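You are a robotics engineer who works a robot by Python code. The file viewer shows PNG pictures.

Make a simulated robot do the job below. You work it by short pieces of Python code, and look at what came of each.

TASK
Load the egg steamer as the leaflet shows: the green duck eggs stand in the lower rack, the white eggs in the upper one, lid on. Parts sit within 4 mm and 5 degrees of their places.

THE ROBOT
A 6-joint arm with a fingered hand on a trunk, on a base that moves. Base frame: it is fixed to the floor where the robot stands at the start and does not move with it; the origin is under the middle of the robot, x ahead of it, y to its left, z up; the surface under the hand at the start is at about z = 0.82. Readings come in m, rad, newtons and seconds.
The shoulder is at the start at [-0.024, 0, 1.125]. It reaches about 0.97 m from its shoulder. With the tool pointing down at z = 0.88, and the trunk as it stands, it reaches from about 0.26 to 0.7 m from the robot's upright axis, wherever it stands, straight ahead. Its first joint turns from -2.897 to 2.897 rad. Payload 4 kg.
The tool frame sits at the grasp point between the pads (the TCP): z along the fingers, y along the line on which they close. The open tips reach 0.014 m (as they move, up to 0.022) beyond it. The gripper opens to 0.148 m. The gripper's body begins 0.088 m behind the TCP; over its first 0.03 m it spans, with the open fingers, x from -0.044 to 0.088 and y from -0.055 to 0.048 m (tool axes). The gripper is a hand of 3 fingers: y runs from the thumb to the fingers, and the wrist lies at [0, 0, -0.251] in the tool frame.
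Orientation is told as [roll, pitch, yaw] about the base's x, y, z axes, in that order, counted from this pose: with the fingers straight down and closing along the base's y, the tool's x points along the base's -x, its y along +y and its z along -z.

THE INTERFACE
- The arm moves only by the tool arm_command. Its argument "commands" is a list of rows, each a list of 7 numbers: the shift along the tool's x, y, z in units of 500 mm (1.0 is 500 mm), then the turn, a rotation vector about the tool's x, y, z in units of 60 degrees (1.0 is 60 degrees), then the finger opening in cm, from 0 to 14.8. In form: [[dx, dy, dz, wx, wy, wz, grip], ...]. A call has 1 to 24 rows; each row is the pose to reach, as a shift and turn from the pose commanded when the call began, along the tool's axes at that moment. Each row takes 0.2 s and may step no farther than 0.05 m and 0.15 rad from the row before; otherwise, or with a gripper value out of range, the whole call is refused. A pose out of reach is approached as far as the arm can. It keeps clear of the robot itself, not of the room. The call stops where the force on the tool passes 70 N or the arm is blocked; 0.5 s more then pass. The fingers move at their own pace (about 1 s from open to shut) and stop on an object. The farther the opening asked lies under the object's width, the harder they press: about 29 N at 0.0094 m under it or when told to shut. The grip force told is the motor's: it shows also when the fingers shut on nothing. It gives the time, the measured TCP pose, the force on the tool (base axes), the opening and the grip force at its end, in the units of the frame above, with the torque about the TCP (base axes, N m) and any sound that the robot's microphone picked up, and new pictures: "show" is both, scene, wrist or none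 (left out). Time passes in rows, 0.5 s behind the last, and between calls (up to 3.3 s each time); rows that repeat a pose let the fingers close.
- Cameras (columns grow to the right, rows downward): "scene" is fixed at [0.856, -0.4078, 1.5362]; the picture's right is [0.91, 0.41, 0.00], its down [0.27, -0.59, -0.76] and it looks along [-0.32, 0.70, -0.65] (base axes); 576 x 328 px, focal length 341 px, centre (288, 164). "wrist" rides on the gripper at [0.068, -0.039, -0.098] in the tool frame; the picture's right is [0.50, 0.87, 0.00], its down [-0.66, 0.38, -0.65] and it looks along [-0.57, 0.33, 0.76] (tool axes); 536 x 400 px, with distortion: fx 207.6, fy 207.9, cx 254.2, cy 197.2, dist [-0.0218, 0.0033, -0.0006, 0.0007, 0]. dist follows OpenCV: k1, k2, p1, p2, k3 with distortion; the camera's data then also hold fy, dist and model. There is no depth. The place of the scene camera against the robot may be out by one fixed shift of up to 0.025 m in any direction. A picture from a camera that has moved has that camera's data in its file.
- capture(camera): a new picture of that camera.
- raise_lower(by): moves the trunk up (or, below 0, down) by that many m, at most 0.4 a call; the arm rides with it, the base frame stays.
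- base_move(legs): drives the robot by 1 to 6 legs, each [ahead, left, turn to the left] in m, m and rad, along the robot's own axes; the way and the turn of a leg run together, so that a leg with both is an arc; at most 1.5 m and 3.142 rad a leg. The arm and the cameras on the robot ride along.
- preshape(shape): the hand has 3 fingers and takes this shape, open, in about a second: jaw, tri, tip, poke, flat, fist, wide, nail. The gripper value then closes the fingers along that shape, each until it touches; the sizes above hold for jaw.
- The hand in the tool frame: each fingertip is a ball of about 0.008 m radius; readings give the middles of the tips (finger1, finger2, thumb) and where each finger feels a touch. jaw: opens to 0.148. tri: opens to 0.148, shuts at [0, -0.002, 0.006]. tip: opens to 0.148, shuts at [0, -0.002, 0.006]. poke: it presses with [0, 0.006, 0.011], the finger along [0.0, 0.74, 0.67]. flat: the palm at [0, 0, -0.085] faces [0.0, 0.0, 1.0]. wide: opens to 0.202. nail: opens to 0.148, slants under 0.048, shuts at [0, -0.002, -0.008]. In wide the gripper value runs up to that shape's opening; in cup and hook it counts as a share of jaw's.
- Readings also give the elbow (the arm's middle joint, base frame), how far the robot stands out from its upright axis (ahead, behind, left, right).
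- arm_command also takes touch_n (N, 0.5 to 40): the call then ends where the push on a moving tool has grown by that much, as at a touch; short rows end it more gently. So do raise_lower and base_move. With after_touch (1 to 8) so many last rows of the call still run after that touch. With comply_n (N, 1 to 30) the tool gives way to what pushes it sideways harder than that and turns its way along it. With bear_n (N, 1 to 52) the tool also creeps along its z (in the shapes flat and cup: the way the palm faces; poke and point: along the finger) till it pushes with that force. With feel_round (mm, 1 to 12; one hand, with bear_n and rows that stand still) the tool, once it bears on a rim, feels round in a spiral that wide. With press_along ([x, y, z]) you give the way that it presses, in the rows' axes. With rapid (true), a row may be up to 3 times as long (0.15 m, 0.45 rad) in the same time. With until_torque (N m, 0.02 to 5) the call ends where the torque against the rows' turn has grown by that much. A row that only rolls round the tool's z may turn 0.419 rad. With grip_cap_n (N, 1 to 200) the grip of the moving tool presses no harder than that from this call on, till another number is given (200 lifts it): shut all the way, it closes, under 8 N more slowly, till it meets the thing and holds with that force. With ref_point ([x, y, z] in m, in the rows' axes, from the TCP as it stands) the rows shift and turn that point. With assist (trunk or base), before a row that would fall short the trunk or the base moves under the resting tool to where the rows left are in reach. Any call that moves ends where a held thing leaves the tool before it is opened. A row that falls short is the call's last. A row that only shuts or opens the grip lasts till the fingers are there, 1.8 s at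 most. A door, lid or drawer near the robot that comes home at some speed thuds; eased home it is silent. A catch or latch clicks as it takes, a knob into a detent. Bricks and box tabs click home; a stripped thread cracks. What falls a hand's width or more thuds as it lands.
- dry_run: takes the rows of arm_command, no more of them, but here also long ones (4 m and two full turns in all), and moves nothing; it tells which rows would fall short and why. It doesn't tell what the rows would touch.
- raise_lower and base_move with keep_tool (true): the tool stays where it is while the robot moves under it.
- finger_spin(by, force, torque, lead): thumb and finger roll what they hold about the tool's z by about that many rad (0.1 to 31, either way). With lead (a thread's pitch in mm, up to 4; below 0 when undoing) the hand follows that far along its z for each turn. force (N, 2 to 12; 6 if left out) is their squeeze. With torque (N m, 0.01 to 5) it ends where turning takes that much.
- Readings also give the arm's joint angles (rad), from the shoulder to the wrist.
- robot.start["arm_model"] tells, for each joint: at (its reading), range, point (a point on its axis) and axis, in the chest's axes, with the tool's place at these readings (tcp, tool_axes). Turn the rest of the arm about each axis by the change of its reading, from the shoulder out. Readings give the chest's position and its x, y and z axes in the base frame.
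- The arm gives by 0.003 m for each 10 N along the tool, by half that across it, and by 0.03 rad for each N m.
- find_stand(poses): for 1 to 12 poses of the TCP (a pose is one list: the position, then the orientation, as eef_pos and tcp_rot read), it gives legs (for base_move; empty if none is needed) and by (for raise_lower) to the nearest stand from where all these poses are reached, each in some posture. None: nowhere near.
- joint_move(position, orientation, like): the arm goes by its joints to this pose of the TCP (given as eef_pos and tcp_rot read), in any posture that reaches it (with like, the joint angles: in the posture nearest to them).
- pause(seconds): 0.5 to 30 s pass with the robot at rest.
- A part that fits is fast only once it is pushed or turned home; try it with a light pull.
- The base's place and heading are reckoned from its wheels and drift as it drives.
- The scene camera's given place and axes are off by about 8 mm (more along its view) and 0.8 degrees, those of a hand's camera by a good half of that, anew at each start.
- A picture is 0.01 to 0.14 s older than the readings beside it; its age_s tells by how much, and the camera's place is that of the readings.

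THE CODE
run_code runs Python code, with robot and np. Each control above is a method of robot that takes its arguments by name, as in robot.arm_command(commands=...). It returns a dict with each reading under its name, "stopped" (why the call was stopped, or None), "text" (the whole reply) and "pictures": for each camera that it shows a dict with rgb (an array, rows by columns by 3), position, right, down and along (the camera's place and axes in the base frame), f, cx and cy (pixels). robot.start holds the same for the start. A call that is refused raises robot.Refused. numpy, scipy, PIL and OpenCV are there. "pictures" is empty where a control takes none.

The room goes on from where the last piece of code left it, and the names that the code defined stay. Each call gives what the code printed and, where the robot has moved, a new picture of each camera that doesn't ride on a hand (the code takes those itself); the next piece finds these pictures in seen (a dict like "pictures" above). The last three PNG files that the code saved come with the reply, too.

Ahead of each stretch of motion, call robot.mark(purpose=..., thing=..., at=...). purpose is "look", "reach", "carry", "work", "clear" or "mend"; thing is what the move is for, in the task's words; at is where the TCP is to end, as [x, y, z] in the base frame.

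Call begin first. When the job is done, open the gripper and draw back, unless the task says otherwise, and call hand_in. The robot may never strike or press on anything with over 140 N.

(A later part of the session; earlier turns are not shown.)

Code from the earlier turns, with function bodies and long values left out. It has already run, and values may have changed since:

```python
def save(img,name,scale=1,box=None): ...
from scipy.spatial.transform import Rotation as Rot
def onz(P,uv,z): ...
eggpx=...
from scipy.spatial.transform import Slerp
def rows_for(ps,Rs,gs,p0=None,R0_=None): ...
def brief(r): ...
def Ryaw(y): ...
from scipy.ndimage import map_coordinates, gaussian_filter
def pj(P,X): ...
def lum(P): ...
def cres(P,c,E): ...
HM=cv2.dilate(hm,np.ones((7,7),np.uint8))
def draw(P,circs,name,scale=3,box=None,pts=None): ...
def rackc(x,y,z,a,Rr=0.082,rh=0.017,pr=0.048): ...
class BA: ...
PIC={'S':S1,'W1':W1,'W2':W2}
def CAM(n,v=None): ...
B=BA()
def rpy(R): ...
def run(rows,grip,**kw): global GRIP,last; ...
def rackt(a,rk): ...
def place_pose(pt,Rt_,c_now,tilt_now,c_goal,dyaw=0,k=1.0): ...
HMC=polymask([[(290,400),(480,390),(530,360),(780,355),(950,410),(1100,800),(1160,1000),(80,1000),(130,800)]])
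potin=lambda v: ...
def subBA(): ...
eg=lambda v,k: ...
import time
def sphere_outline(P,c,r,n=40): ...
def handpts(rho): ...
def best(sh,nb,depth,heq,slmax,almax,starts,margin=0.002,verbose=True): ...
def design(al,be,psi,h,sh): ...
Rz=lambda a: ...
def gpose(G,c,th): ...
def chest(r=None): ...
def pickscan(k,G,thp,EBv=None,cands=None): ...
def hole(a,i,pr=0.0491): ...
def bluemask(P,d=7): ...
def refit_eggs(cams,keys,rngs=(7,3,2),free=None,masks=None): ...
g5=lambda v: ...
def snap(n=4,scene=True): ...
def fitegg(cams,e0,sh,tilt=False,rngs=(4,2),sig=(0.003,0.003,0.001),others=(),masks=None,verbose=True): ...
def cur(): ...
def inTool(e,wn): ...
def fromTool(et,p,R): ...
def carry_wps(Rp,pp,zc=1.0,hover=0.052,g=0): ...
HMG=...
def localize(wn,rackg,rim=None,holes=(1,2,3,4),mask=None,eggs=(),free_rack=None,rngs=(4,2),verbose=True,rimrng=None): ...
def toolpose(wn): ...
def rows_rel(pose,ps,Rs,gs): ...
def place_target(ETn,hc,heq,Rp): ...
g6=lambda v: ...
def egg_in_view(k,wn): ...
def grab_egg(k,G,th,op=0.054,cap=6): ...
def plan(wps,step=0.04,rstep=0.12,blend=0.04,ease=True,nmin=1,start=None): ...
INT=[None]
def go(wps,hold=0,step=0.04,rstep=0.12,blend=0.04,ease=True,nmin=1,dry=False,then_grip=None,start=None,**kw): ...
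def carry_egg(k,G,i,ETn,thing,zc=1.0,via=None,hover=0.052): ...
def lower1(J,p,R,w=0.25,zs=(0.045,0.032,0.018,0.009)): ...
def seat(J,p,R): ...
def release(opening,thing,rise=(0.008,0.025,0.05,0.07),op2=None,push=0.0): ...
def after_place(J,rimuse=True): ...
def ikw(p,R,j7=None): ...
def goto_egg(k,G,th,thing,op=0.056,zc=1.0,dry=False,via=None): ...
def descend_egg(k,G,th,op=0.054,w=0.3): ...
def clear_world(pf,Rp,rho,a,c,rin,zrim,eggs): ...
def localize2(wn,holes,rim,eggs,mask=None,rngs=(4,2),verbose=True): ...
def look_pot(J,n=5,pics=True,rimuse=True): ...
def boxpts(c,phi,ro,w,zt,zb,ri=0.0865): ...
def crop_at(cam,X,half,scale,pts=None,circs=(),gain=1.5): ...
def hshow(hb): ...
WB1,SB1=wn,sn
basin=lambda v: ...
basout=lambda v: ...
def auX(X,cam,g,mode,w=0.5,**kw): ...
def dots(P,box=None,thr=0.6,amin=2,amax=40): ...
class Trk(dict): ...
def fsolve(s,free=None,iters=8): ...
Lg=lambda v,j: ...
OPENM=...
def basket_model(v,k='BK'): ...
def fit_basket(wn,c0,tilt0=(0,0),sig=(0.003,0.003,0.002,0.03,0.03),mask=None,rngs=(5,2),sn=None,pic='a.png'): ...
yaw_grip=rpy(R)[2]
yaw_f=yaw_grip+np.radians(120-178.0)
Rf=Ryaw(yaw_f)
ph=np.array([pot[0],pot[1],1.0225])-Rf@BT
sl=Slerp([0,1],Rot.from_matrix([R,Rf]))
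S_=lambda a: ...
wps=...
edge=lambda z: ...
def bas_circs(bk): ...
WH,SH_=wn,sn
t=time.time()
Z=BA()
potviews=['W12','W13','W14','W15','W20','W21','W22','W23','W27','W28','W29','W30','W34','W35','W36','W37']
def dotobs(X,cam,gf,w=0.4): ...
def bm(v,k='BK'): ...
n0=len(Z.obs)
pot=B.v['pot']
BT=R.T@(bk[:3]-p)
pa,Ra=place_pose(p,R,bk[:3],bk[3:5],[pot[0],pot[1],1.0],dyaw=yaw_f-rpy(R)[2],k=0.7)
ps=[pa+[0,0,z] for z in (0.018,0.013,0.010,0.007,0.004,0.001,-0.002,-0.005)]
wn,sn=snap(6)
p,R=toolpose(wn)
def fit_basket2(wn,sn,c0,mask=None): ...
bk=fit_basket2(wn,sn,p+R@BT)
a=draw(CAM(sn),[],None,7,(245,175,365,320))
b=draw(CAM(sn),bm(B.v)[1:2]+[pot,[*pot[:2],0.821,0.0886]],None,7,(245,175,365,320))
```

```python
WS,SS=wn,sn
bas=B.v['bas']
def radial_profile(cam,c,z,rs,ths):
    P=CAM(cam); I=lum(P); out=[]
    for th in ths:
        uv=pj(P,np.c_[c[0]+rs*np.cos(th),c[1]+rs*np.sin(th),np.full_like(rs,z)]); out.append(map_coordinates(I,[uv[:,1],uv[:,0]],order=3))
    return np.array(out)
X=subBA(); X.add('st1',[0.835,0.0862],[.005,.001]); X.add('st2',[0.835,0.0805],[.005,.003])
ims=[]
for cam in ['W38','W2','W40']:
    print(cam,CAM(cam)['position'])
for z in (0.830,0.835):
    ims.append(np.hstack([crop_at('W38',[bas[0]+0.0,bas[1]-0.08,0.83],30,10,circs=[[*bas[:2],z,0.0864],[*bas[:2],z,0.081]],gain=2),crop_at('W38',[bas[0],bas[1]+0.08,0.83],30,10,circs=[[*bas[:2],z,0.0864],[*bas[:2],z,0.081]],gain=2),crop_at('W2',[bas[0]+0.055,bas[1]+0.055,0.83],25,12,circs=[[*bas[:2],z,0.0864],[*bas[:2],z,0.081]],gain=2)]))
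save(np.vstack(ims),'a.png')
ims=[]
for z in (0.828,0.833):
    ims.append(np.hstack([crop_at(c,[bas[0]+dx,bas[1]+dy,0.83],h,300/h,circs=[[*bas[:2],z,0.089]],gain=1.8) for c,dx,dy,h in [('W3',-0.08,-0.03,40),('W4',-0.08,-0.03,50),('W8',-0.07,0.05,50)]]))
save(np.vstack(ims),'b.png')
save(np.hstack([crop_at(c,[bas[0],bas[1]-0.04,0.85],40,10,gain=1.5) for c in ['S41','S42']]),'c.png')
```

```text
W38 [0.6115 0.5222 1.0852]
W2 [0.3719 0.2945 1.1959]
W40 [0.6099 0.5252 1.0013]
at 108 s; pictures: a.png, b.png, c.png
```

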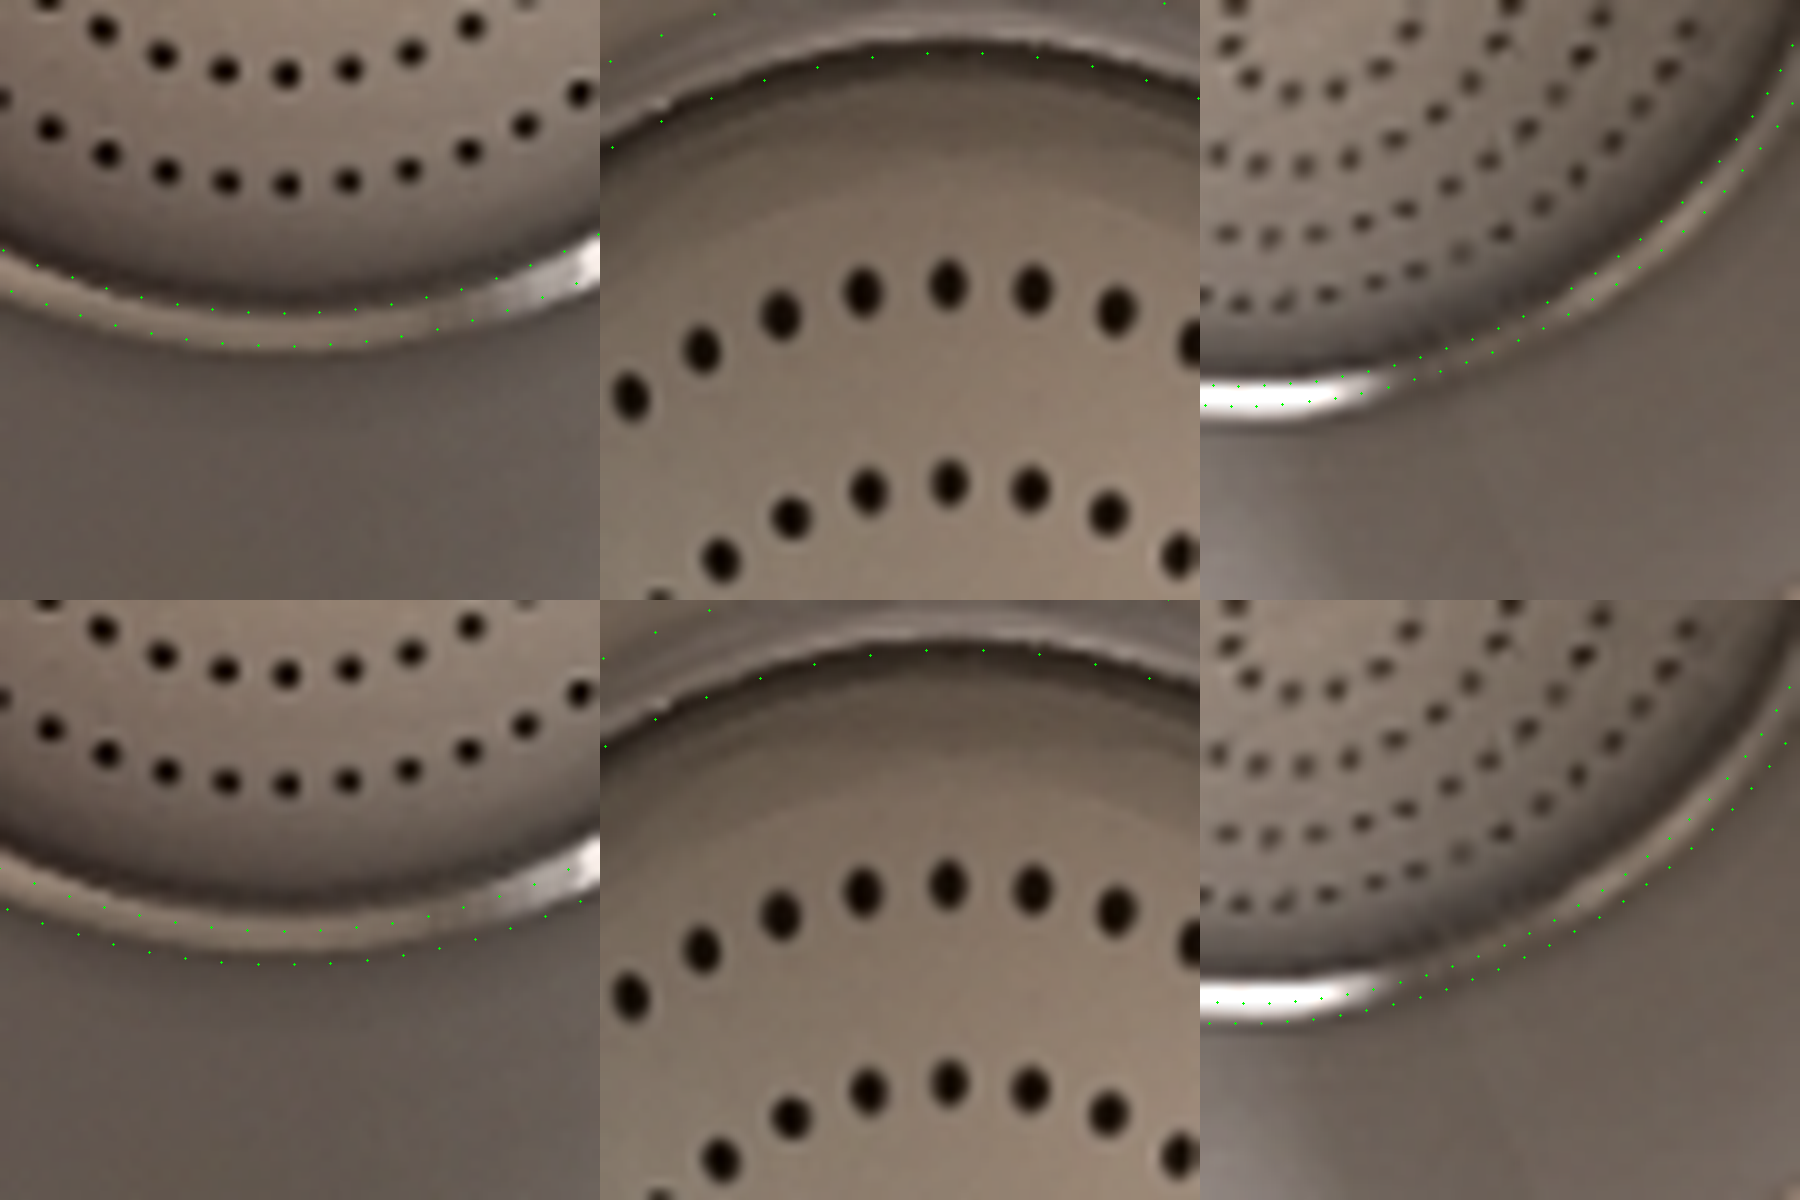

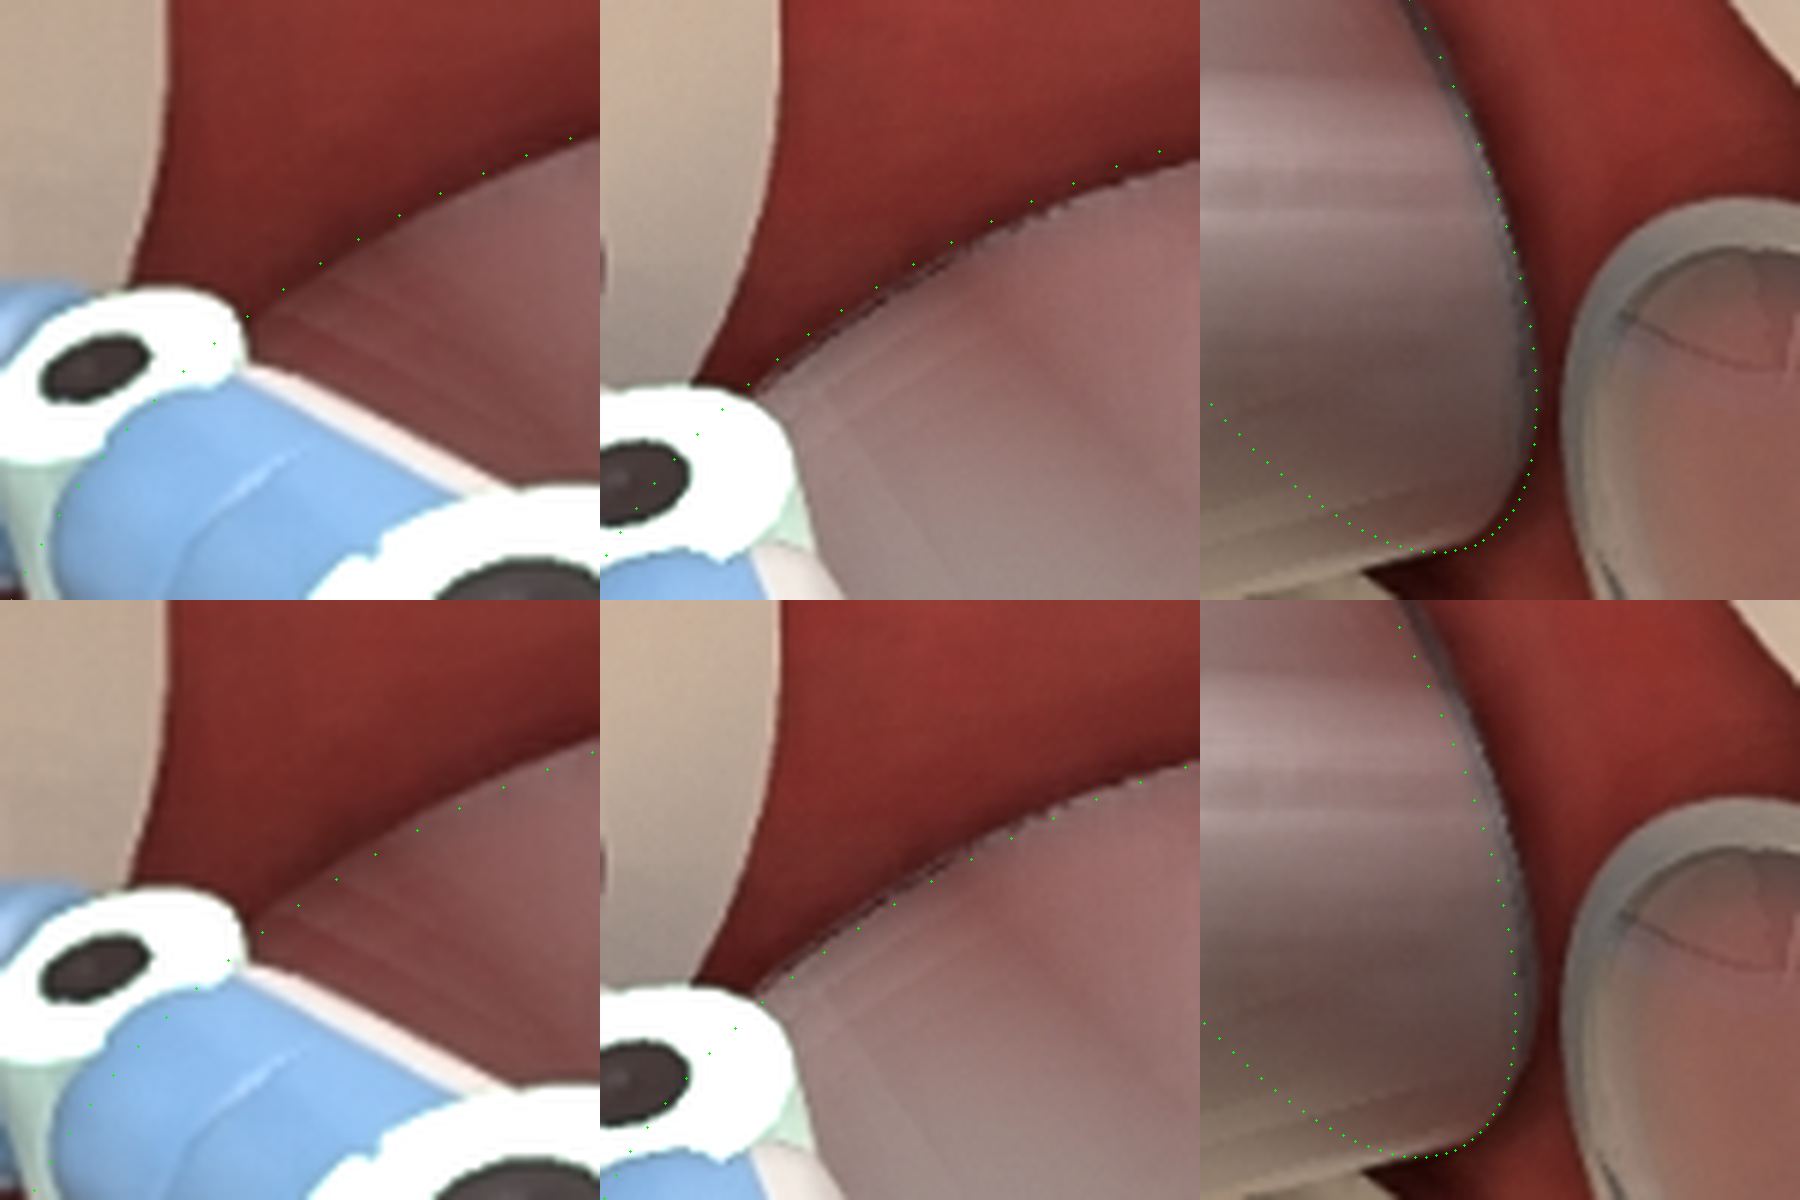

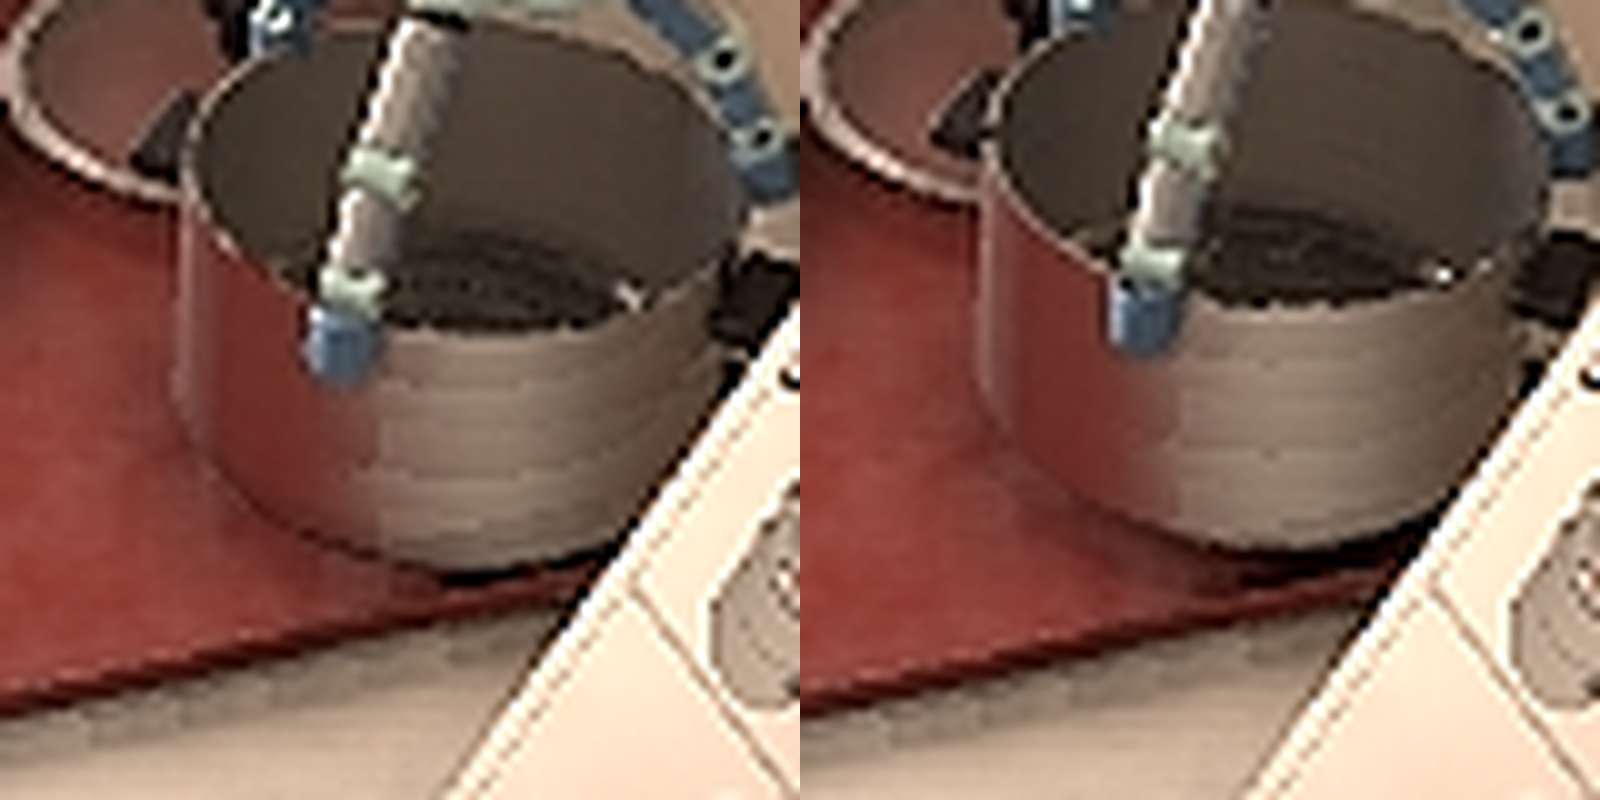

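```python
robot.mark(purpose='work',thing='steamer basket',at=[0.7,0.002,0.992])
p,R=toolpose(WS); dxy=np.r_[pot[:2]-bk[:2],0]
ps=[p+dxy*0.8,p+dxy+[0,0,-0.001],p+dxy+[0,0,-0.0025],p+dxy+[0,0,-0.004]]+[p+dxy+[0,0,-0.0045]]*3
run(rows_rel((p,R),ps,[R]*7,[0]*7),0,comply_n=3)
wn,sn=snap(6); p,R=toolpose(wn); bk=fit_basket2(wn,sn,p+R@BT); p,R=toolpose(wn); print('in tool',R.T@(bk[:3]-p))
a=draw(CAM(sn),[],None,7,(245,175,365,320)); b=draw(CAM(sn),bm(B.v)[1:2]+[pot,[*pot[:2],0.821,0.0886]],None,7,(245,175,365,320)); save(np.clip(np.hstack([a,b])*1.4,0,255),'b.png')
```

```text
t 109.8 pos [0.701, 0.0023, 0.9938] rot [0.004, 0.001, 3.141] F [0.6, 0.4, -1.3] T [-0.08, 0.13, -0.01] open 0.1773 gf 24.0 stopped None
    mean force: [0.48, 0.82, -0.76]
    touch: [[0.0786, 0.0449, -0.0105], [-0.076, 0.0434, -0.0115], [0.0018, -0.0883, -0.0107]]
    joints allow a turn about the tool's z of: [1.571, -4.189]
   cam-derived [0.7004 0.0024 0.9933] [0.0031 0.0003 3.1407]
BK [ 0.701   0.002   1.0022  0.0014 -0.0006] +- [0.0003 0.0005 0.0006 0.0023 0.0023] off pot [0.3587 0.3418]
in tool [ 0.0014  0.0002 -0.0097]
at 110 s; pictures: scene, b.png
```

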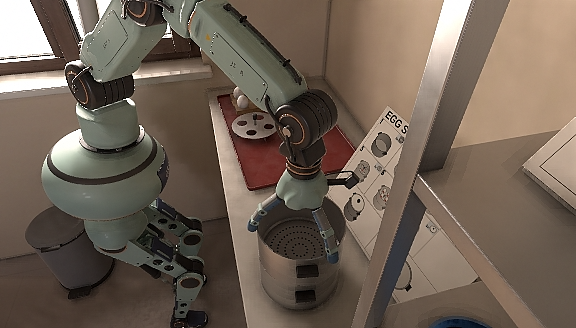

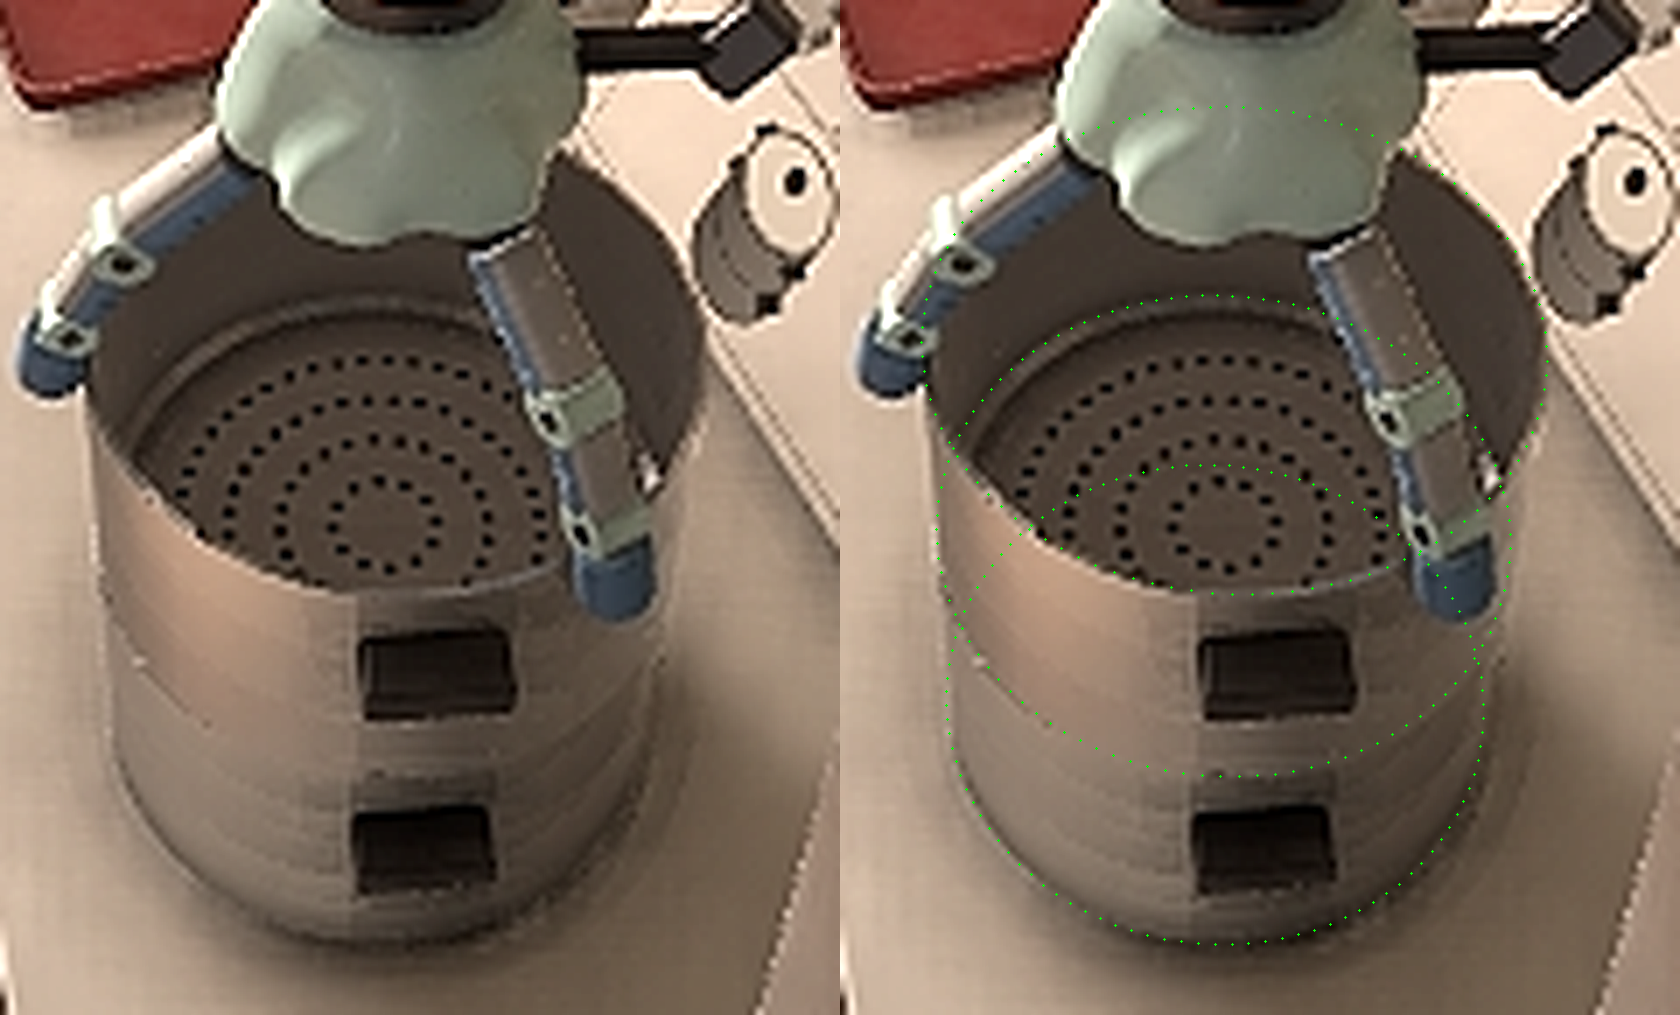

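```python
p,R=cur(); robot.mark(purpose='clear',thing='steamer basket',at=[float(p[0]),float(p[1]),1.045])
q=p+[0,0,-0.0003]
run(rows_for([q,q+[0,0,0.012],q+[0,0,0.035],q+[0,0,0.052]],[R]*4,[0.197,0.197,0.19,0.175],p,R),0.175)
wn,sn=snap(6); bk=fit_basket2(wn,sn,bk[:3]).copy(); B.v['bas2']=bk
bp=np.vstack([boxpts(bk,np.radians(120)+k*np.pi,0.108,0.019,bk[2]-0.0145,bk[2]-0.024) for k in (0,1)])
draw(CAM(wn),bm(B.v)[:1],'a.png',3.5,(90,0,420,260),pts=pj(CAM(wn),bp))
Bk=B.v['B']; yB=np.radians(-95); Rg=Ryaw(yB)
robot.mark(purpose='reach',thing='upper rack',at=[float(Bk[0]),float(Bk[1]),0.888])
last=robot.preshape(shape='jaw'); GRIP=0.148; brief(last)
p,R=cur(); sl=Slerp([0,1],Rot.from_matrix([R,Rg])); S_=lambda a:sl(a).as_matrix()
wps=[((0.60,0.12,1.05),S_(0.3),0.11),((Bk[0]+0.02,Bk[1]-0.025,0.99),Rg,0.055),((Bk[0],Bk[1],0.932),Rg,0.05)]
assert go(wps,step=0.0485,rstep=0.14,blend=0.06,dry=True)
go(wps,step=0.0485,rstep=0.14,blend=0.06)
wn,sn=snap(5)
def fit_rack(wn,a0,sig,mask=None,sn=None,rngs=(4,2),key='RK_',disc=True,dfree=False,verbose=True):
    X=subBA(); X.add(key,a0,sig); fr=[key]
    if dfree: X.add('d'+wn,np.zeros(6),[.0007]*3+[.0012]*3); fr.append('d'+wn)
    g=lambda v:rackt(v[key],v['rk']); m=bluemask(PIC[wn],9)|(mask if mask is not None else 0)
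    for rng in rngs:
        X.obs=[]
        if disc: auX(X,wn,lambda v:g(v)[0],0,n=90,rng=rng,thr=5,w=0.3,mask=m)
        for i in range(1,5): auX(X,wn,lambda v,i=i:g(v)[i],0,n=30,rng=rng,thr=3,w=0.5,mask=m)
        if sn:
            for i in range(1,5): auX(X,sn,lambda v,i=i:g(v)[i],0,n=20,rng=min(rng,2),thr=4,w=0.5,mask=bluemask(PIC[sn],5))
        fsolve(X,fr)
    if dfree: B.v['d'+wn]=X.v['d'+wn]
    if verbose: print('rack',X.v[key],'+-',X.sd[key],[(o['cam'],len(o['E']),round(float(np.std(o['f'](CAM(o['cam'],X.v),X.v))),2)) for o in X.obs])
    return X.v[key]
rb=fit_rack(wn,[*Bk,0,0],[.003,.003,.001,.02,.001,.001],mask=OPENM)
draw(CAM(wn),rackt(rb,B.v['rk']),'b.png',2.5)
```

```text
t 111.8 pos [0.6994, 0.0009, 1.0435] rot [-0.001, 0.004, 3.139] F [-0.2, 0.5, -0.2] T [-0.03, 0.02, 0.02] open 0.1749 gf 0.0 stopped None
    joints allow a turn about the tool's z of: [1.571, -4.189]
   cam-derived [0.6994 0.0007 1.0431] [-0.0001  0.0035  3.1399]
BK [0.7007 0.0019 1.0018 0.002  0.0003] +- [0.0003 0.0005 0.0006 0.0025 0.0026] off pot [0.0572 0.1787]
t 112.7 pos [0.6994, 0.001, 1.043] rot [-0.001, 0.004, 3.139] F [0.5, -0.6, -0.2] T [0.0, -0.04, 0.03] open 0.1478 gf 0.0 stopped None
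16 every row is in reach
t 116.3 pos [0.3327, 0.4643, 0.9348] rot [0.0, -0.002, -1.653] F [0.4, 0.3, -0.3] T [0.0, 0.0, -0.04] open 0.0501 gf 0.1 stopped None
    joints allow a turn about the tool's z of: [1.745, -4.014]
   cam-derived [0.3335 0.464  0.9349] [ 0.0001 -0.0018 -1.6535]
rack [ 0.3357  0.4638  0.8476  0.2242  0.     -0.0001] +- [0.0001 0.0001 0.0003 0.0022 0.001  0.001 ] [('W47', 66, 0.19), ('W47', 11, 0.09), ('W47', 30, 0.18), ('W47', 25, 0.14), ('W47', 30, 0.18)]
at 116 s; pictures: scene, a.png, b.png
```

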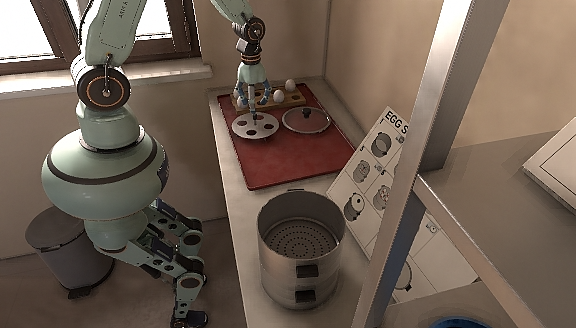

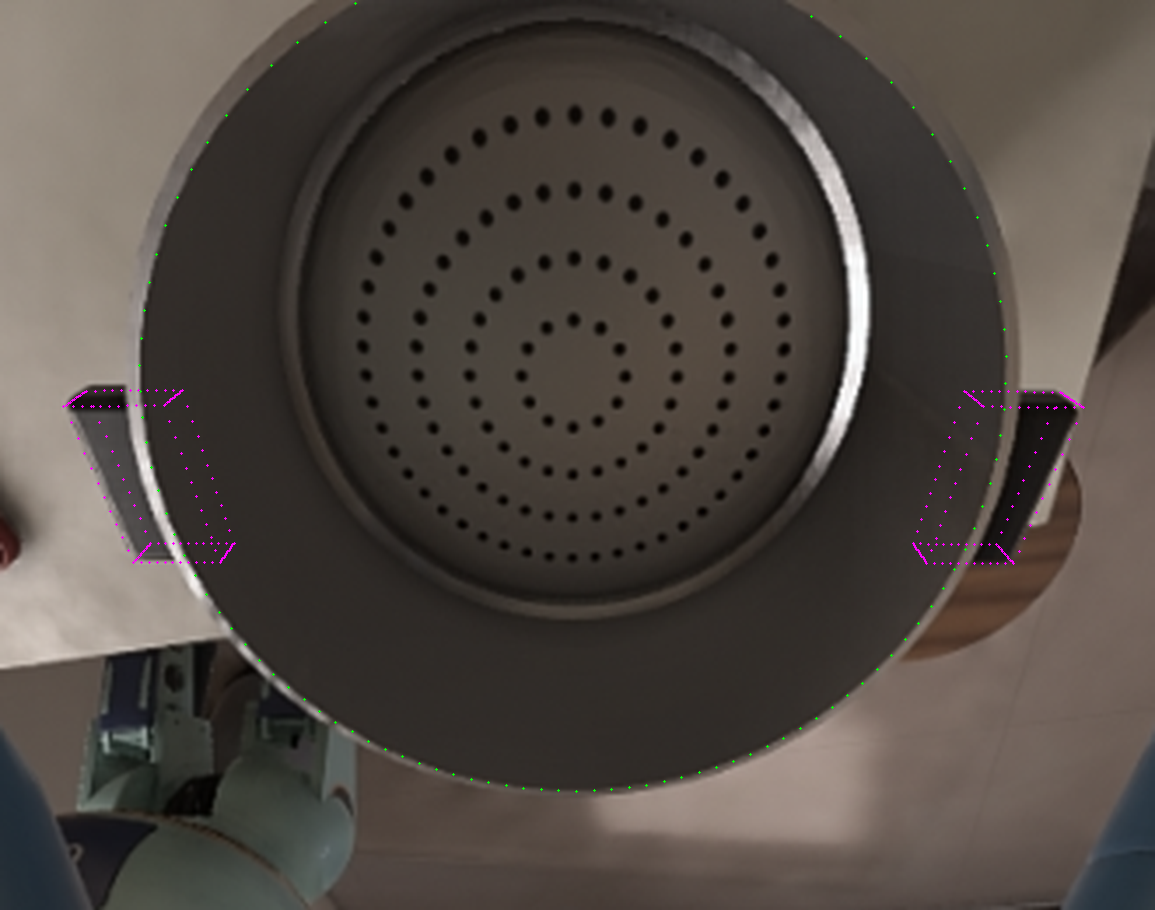

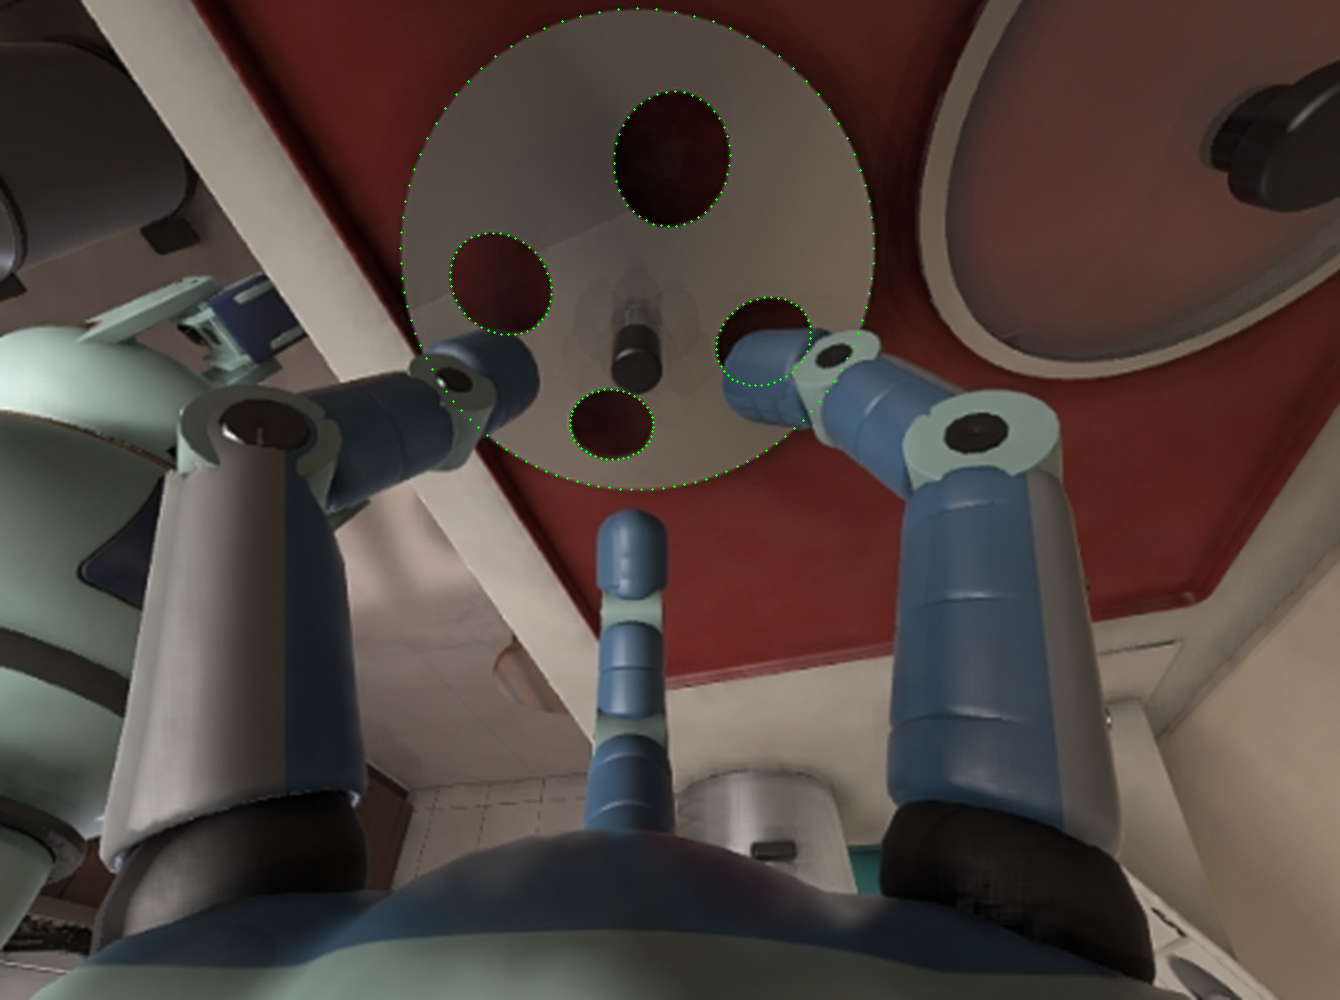

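```python
p,R=toolpose(wn); pe=p+0.2*(INT[0]-p); pg=np.array([rb[0],rb[1],rb[2]+0.0405])
ps=[pg+[0,0,z] for z in (0.035,0.018,0.005,0,0,0)]
run(rows_rel((pe,R),ps,[Rg]*6,[0.046,0.04,0.036,0.034,0.034,0]),0,grip_cap_n=20)
wn,sn=snap(4); rb2=fit_rack(wn,rb,[.003,.003,.001,.03,.02,.02],mask=HMC); p,R=toolpose(wn); RT=R.T@(rb2[:3]-p); print(RT)
draw(CAM(wn),rackt(rb2,B.v['rk']),'b.png',2)
```

```text
t 118.7 pos [0.3352, 0.4641, 0.8884] rot [-0.003, -0.001, -1.663] F [-0.5, 0.5, 0.3] T [0.02, -0.02, -0.03] open 0.0117 gf 13.8 stopped None
    mean force: [0.07, -0.16, 0.38]
    touch: [[0.0056, 0.0031, 0.0065], [-0.0079, 0.003, 0.0055], [-0.0016, -0.009, 0.0061]]
    joints allow a turn about the tool's z of: [1.745, -4.189]
   cam-derived [0.3352 0.4633 0.8882] [-0.0025 -0.0019 -1.6628]
rack [ 0.3345  0.4617  0.8472  0.2266 -0.0113 -0.0054] +- [0.0001 0.0001 0.0003 0.0023 0.0095 0.0065] [('W48', 39, 0.19), ('W48', 5, 0.07), ('W48', 30, 0.23), ('W48', 22, 0.11)]
[-0.0007 -0.0006  0.0409]
at 119 s; pictures: scene, b.png
```

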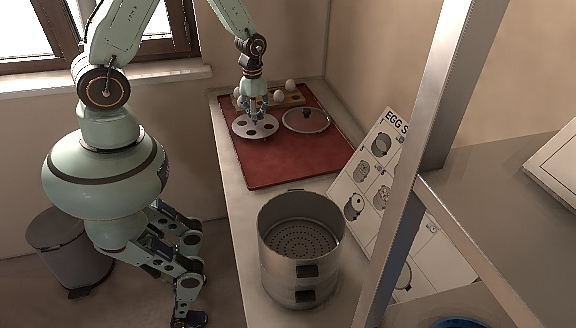

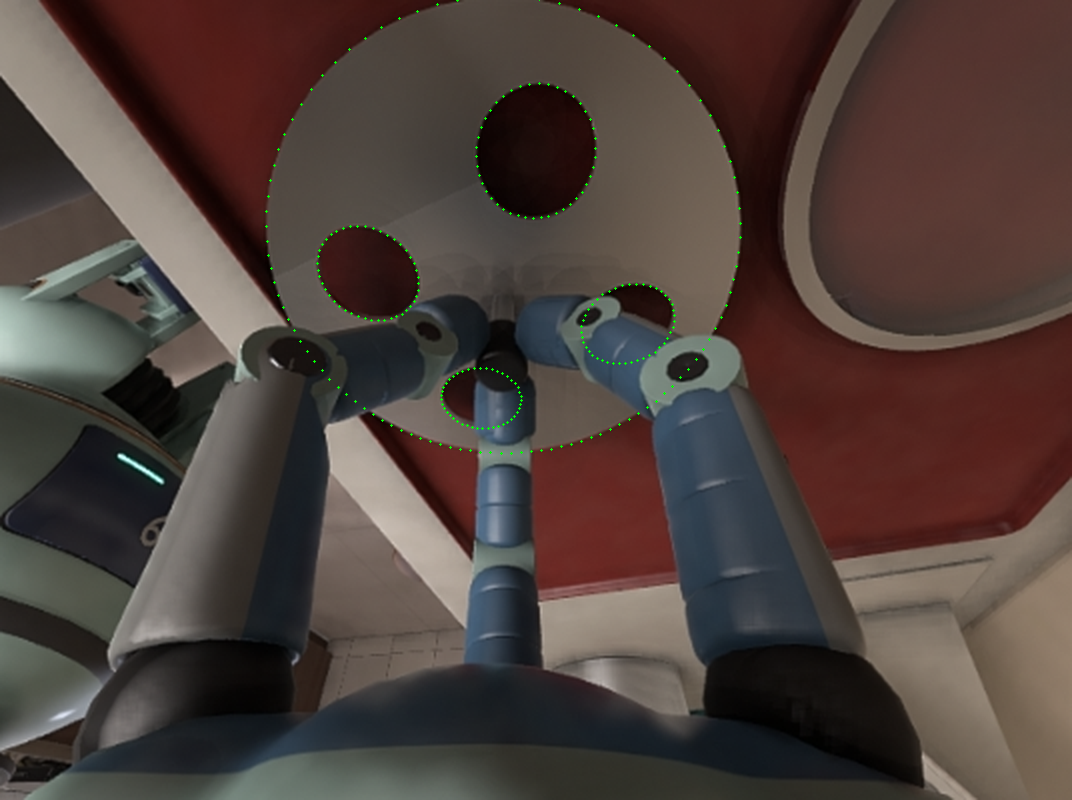

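```python
bk=B.v['bas2']; dy=np.radians(-60)-rb2[3]; Rt=Rz(dy)@Ryaw(rpy(R)[2]); ph=np.array([bk[0],bk[1],1.042])-Rt@RT
robot.mark(purpose='carry',thing='upper rack',at=[float(ph[0]),float(ph[1]),0.974])
sl=Slerp([0,1],Rot.from_matrix([R,Rt])); S_=lambda a:sl(a).as_matrix(); y0=rpy(R)[2]
wps=[((p[0]+0.002,p[1]-0.002,0.95),R,0),((0.52,0.23,1.095),S_(0.55),0),((ph[0]-0.012,ph[1]+0.015,1.097),Rt,0),(ph,Rt,0)]
assert go(wps,step=0.038,rstep=0.12,blend=0.06,dry=True)
go(wps,step=0.038,rstep=0.12,blend=0.06)
wn,sn=snap(6); p,R=toolpose(wn)
rb3=fit_rack(wn,[*(p+R@RT),rb2[3]+dy,0,0],[.003,.003,.002,.03,.03,.03],mask=HMC,dfree=True)
p,R=toolpose(wn); print('off',(rb3[:2]-bk[:2])*1000,'vs intended',(p-INT[0])*1000)
B.v['bas2c']=np.r_[bk[:3],0.0875]
draw(CAM(wn),rackt(rb3,B.v['rk'])+[B.v['bas2c']],'a.png',2.5)
draw(CAM(sn),rackt(rb3,B.v['rk'])+[B.v['bas2c']],'b.png',9,(245,155,365,300))
```

```text
21 every row is in reach
t 123.4 pos [0.704, 0.0014, 1.0812] rot [-0.003, 0.004, -2.931] F [0.3, 0.4, -1.0] T [-0.01, 0.01, 0.01] open 0.0114 gf 20.3 stopped None
    touch: [[0.0062, 0.0043, 0.0051], [-0.0087, 0.0041, 0.0058], [-0.0009, -0.0078, 0.0042]]
    joints allow a turn about the tool's z of: [1.745, -4.014]
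   cam-derived [0.7029 0.0016 1.0805] [-0.0027  0.0033 -2.932 ]
rack [ 0.7021  0.0021  1.0395 -1.0311 -0.0012 -0.0171] +- [0.0007 0.0007 0.0008 0.0029 0.0103 0.0104] [('W49', 22, 0.39), ('W49', 6, 0.07), ('W49', 26, 0.36), ('W49', 21, 0.13)]
off [1.3592 0.2526] vs intended [ 0.1949  0.5061 -3.2046]
at 123 s; pictures: scene, a.png, b.png
```

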